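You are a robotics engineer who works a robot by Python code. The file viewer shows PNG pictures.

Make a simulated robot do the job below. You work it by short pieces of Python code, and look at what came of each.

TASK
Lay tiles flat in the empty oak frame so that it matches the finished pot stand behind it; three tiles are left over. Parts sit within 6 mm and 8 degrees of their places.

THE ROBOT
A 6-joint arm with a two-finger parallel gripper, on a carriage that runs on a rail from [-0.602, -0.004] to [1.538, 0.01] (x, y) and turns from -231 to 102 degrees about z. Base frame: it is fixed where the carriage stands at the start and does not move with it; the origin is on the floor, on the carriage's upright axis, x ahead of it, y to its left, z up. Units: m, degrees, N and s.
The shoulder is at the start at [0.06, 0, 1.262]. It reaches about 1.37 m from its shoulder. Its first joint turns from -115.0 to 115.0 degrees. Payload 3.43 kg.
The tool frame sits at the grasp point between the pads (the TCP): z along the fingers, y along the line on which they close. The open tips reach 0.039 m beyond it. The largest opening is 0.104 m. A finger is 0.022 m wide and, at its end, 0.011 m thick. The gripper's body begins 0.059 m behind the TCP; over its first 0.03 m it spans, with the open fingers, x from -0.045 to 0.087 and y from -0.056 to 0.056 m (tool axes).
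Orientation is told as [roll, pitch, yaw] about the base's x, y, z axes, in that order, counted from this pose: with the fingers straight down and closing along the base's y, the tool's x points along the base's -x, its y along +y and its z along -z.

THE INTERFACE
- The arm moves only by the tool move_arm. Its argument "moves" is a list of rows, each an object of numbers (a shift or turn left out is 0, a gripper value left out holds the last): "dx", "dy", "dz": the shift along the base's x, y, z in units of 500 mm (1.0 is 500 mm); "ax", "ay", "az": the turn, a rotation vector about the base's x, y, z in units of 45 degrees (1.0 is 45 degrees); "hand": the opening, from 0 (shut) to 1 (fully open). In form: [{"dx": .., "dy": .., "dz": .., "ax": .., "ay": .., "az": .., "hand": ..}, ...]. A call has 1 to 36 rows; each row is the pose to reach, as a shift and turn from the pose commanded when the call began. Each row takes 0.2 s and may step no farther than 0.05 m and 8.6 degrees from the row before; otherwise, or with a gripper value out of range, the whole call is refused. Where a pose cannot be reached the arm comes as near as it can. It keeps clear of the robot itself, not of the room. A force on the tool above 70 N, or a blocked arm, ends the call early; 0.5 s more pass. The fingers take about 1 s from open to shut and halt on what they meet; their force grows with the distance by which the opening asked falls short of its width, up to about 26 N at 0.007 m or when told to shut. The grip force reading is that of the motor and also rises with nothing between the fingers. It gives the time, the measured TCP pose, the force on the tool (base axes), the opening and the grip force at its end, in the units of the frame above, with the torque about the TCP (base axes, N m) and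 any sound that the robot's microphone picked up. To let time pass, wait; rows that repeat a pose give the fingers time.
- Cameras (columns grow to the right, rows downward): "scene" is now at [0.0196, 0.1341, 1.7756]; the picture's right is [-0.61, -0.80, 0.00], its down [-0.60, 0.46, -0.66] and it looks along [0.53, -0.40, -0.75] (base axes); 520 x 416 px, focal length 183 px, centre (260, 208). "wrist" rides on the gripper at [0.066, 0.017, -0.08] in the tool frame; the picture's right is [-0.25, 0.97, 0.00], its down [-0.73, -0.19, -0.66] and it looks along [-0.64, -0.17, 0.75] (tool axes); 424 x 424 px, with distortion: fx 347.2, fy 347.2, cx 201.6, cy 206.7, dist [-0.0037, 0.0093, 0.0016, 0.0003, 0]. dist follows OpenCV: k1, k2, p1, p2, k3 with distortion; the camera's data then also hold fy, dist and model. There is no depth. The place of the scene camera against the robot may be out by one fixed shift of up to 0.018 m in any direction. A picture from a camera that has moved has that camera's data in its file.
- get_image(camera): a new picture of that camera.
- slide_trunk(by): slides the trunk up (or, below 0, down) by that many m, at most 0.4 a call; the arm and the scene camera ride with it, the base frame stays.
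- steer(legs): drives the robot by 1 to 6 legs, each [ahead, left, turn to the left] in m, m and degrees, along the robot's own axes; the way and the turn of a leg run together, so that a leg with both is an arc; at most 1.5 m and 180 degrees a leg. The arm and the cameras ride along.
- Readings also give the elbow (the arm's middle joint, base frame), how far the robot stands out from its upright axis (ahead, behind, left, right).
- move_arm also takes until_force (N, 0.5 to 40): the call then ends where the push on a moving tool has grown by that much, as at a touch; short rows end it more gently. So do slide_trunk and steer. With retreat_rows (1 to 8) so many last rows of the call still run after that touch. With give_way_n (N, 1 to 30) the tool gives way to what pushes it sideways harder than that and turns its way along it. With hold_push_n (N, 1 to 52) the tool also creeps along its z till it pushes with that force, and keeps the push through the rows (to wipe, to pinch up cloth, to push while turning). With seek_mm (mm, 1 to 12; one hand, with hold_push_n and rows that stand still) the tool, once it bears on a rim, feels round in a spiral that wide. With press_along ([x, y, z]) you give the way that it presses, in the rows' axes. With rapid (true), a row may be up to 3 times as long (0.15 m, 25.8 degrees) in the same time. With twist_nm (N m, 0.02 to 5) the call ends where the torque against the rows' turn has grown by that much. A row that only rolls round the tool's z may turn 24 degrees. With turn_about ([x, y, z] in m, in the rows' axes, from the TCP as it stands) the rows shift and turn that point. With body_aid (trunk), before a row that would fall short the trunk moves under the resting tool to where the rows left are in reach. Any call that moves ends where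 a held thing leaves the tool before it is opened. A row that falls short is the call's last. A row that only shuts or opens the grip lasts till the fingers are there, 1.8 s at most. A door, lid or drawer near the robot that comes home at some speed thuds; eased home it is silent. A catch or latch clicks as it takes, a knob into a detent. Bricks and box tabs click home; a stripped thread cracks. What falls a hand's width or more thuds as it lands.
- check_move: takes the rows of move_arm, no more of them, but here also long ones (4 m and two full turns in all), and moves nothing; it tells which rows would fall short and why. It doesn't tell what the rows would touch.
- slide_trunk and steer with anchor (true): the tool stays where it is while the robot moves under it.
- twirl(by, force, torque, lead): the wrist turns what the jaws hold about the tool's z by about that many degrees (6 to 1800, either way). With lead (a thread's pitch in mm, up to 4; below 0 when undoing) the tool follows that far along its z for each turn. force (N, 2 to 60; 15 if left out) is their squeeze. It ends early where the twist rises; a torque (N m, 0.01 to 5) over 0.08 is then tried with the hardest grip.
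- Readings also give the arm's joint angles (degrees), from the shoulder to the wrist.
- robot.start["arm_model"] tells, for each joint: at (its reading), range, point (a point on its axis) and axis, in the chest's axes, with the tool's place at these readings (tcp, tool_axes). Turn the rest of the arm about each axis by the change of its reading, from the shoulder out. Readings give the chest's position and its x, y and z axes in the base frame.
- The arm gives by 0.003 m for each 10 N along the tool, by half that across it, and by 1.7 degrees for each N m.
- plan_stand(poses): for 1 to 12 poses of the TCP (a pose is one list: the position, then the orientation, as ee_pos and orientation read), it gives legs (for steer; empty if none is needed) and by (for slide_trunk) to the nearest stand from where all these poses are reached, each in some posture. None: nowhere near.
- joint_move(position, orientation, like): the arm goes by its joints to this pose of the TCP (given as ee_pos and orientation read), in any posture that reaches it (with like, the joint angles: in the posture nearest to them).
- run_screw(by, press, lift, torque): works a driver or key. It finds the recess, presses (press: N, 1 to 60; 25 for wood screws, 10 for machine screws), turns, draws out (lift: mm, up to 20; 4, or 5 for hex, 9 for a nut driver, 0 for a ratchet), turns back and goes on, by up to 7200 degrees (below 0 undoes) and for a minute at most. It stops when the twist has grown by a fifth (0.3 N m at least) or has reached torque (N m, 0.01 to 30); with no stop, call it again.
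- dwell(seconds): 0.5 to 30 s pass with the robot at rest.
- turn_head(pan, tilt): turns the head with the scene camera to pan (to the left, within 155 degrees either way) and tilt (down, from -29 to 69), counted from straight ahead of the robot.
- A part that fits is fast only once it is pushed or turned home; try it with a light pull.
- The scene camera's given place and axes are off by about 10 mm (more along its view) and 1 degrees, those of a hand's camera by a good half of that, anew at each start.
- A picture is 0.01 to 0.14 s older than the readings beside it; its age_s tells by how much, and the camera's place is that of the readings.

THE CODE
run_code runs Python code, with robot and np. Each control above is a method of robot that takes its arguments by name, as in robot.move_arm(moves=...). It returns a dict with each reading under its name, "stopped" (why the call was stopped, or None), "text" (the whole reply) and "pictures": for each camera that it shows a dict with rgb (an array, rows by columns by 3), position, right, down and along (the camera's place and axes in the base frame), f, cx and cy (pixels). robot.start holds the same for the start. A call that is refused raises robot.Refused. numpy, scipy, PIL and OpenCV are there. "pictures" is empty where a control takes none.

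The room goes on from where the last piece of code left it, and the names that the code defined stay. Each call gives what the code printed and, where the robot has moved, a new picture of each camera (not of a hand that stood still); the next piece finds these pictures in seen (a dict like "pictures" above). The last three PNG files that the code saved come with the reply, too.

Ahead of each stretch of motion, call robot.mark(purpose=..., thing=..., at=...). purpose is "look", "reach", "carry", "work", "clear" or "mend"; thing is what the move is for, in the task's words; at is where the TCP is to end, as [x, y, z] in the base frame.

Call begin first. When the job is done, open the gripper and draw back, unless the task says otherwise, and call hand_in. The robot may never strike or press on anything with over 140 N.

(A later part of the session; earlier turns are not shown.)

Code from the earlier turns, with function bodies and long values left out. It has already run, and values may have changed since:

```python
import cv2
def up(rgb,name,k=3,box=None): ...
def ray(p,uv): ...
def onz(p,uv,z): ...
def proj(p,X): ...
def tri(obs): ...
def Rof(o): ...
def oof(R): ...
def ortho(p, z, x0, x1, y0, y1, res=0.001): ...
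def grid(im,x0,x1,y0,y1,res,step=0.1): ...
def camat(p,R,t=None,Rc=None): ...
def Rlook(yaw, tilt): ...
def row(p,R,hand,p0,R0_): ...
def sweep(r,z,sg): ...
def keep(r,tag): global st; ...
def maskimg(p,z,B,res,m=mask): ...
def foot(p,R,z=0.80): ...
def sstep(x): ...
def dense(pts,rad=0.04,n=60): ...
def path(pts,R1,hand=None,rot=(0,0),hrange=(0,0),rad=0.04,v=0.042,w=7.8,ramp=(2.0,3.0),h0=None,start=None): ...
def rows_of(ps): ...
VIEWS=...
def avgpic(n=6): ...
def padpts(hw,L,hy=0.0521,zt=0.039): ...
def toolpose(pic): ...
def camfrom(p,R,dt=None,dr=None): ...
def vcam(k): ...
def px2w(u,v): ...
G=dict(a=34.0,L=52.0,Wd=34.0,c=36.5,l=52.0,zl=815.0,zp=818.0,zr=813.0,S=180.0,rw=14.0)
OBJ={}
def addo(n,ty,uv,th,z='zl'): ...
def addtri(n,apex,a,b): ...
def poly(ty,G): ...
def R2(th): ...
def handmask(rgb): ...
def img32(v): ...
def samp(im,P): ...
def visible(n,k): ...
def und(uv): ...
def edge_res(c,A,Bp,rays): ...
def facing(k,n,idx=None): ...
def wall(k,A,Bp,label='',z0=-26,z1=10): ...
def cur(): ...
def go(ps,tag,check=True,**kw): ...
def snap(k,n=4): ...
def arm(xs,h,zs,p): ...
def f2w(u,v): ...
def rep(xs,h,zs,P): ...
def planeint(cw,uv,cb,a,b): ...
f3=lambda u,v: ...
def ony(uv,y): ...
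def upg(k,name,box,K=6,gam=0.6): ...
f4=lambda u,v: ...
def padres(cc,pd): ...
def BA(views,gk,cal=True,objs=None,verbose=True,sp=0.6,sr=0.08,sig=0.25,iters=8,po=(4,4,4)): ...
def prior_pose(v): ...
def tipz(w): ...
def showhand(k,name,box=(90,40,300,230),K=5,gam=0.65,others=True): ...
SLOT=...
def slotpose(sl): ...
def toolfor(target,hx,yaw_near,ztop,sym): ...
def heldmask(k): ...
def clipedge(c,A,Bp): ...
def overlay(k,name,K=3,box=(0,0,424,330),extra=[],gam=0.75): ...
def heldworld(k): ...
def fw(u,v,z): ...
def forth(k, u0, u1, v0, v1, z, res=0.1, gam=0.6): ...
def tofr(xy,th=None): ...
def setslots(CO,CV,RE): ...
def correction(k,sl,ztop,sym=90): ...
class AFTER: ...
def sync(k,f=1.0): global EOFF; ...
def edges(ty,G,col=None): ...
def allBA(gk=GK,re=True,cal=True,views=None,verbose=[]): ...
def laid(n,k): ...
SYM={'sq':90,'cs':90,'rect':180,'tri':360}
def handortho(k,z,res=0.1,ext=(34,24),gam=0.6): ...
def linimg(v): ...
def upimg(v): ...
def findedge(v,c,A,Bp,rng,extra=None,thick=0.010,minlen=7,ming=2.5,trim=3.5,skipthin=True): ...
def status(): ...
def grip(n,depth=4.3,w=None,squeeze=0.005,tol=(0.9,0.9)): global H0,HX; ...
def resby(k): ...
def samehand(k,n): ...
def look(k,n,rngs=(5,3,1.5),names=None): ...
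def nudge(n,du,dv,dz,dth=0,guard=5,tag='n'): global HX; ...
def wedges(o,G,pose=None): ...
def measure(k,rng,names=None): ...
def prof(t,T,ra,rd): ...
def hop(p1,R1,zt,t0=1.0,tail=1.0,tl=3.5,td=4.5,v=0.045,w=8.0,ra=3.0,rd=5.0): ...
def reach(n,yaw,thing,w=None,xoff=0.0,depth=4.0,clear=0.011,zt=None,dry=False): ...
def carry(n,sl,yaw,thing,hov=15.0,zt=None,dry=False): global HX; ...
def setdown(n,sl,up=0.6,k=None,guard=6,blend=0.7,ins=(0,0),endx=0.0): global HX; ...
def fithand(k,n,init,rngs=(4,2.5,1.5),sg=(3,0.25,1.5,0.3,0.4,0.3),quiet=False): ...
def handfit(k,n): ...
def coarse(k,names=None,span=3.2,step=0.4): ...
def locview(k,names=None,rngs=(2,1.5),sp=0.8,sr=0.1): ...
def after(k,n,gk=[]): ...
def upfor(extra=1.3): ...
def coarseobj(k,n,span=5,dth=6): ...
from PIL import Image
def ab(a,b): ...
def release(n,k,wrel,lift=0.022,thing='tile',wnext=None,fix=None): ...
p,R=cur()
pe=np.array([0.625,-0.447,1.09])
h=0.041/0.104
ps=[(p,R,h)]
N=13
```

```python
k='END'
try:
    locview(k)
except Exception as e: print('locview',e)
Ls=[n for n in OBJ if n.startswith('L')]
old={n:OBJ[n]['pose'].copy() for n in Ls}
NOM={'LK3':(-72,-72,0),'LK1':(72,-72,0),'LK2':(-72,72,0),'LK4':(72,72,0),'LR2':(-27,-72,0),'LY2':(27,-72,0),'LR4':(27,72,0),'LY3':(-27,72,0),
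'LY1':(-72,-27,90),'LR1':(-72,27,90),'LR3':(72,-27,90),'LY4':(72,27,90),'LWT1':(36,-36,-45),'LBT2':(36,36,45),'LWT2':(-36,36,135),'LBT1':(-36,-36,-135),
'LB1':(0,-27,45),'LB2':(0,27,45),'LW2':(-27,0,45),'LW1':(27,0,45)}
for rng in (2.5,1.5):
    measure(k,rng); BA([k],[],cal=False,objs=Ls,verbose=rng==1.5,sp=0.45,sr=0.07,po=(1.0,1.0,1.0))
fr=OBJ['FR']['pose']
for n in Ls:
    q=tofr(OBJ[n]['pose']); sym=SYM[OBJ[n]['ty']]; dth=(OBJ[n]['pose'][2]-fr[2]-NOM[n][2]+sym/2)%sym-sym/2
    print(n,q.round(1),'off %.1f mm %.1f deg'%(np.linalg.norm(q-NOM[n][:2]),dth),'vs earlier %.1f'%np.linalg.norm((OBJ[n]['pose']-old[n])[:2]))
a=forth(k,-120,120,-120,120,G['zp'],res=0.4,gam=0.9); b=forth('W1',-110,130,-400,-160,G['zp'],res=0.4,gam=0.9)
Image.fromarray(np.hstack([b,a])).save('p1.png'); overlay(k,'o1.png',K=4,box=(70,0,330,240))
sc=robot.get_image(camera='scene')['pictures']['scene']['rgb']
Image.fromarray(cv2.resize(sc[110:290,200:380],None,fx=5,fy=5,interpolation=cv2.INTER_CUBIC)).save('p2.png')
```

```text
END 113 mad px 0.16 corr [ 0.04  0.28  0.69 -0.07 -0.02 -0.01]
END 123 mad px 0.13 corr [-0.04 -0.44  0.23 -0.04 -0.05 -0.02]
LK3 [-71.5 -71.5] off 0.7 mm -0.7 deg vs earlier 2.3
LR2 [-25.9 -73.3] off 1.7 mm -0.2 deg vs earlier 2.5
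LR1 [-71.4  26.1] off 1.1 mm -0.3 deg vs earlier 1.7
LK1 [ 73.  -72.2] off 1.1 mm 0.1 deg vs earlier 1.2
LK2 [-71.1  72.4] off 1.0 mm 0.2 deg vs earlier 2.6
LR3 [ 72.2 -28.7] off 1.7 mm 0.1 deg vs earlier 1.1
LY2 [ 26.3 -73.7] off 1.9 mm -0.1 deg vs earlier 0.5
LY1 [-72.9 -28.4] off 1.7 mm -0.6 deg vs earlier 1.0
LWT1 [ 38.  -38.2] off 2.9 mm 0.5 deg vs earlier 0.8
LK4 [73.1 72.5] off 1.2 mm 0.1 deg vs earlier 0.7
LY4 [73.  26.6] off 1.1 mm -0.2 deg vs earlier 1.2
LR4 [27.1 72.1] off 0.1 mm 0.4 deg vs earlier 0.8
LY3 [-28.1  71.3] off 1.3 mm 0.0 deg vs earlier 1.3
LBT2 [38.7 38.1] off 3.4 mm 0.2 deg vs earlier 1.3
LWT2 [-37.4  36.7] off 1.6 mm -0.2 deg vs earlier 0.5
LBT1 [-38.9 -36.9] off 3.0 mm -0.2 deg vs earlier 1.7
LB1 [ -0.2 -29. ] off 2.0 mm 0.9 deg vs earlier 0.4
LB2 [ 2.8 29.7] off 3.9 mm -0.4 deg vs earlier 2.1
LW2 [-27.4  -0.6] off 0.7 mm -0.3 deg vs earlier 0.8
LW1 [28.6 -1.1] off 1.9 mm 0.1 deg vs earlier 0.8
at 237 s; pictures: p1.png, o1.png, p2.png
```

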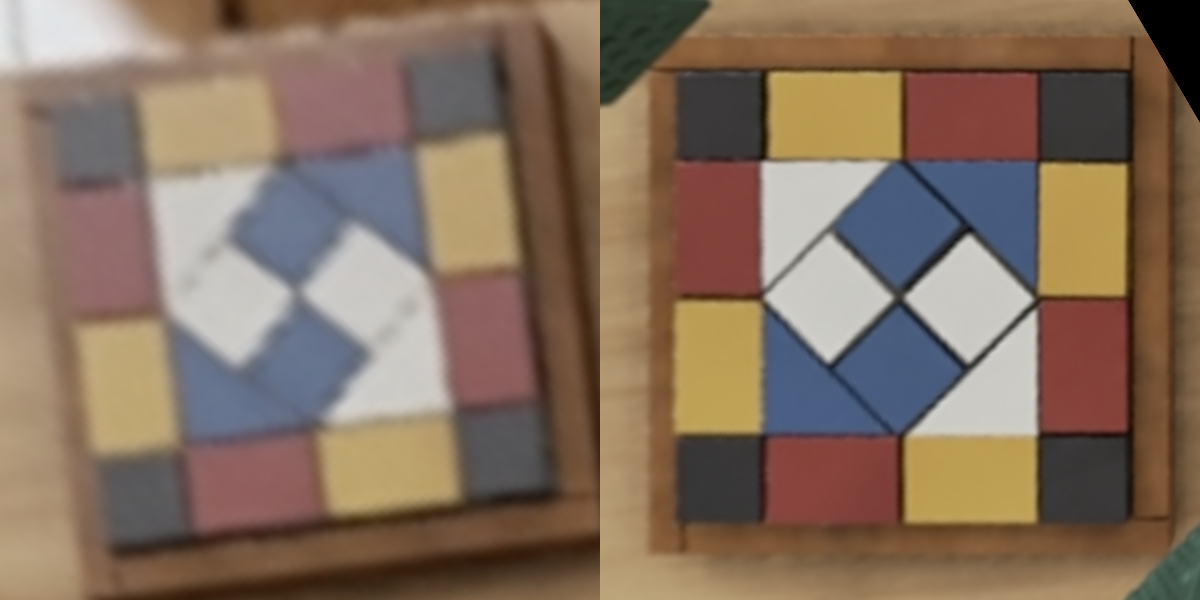

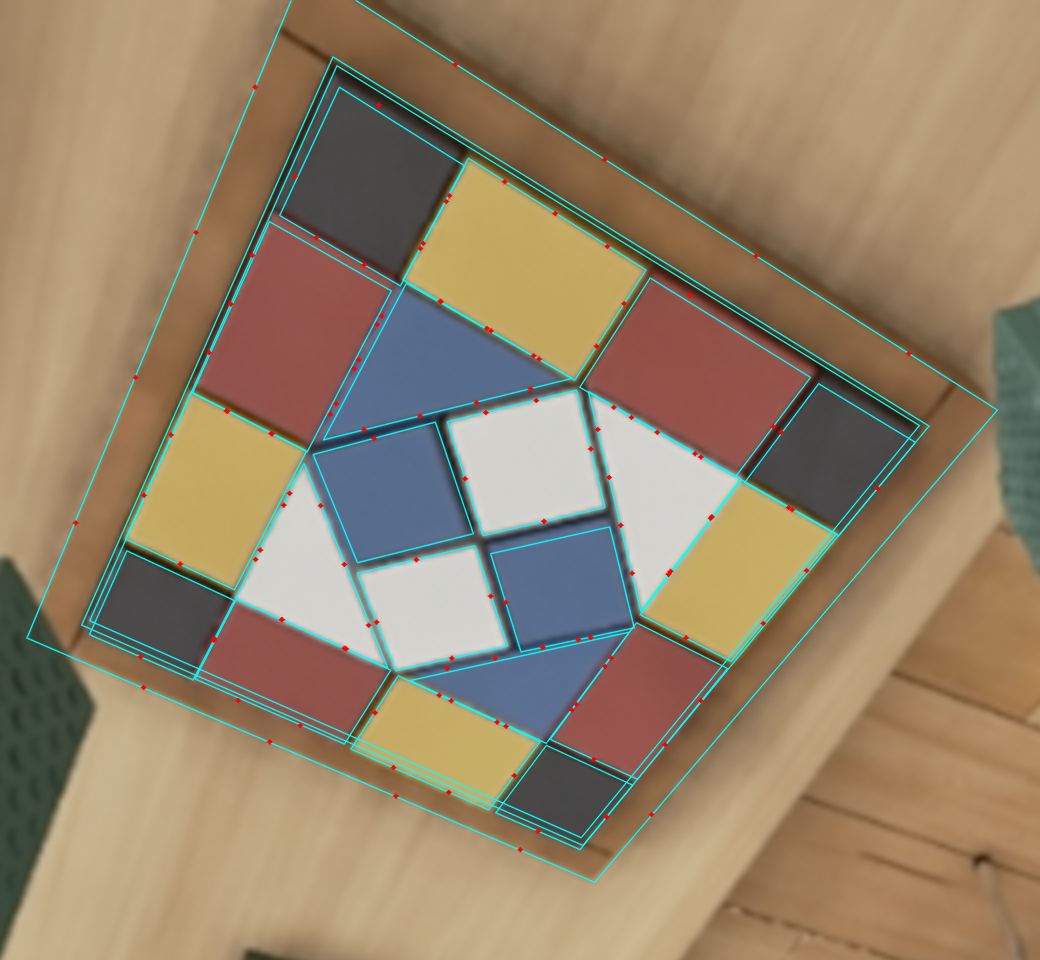

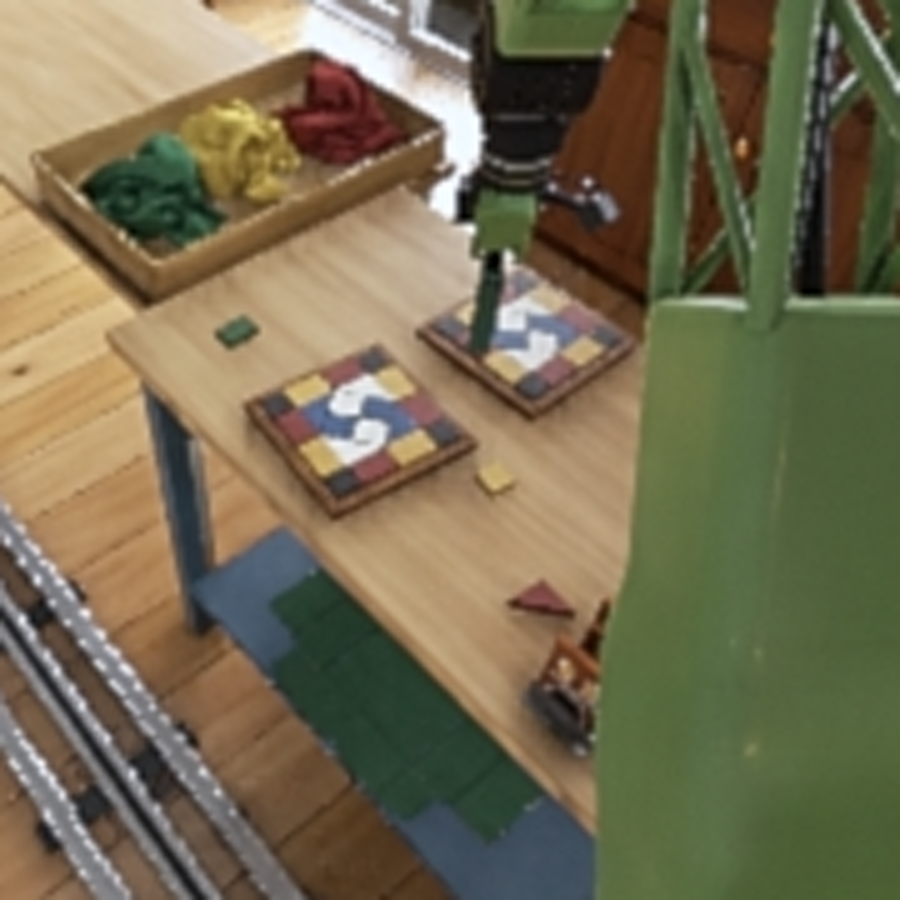

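Request:
hand_in()

```text
Handed in.
```

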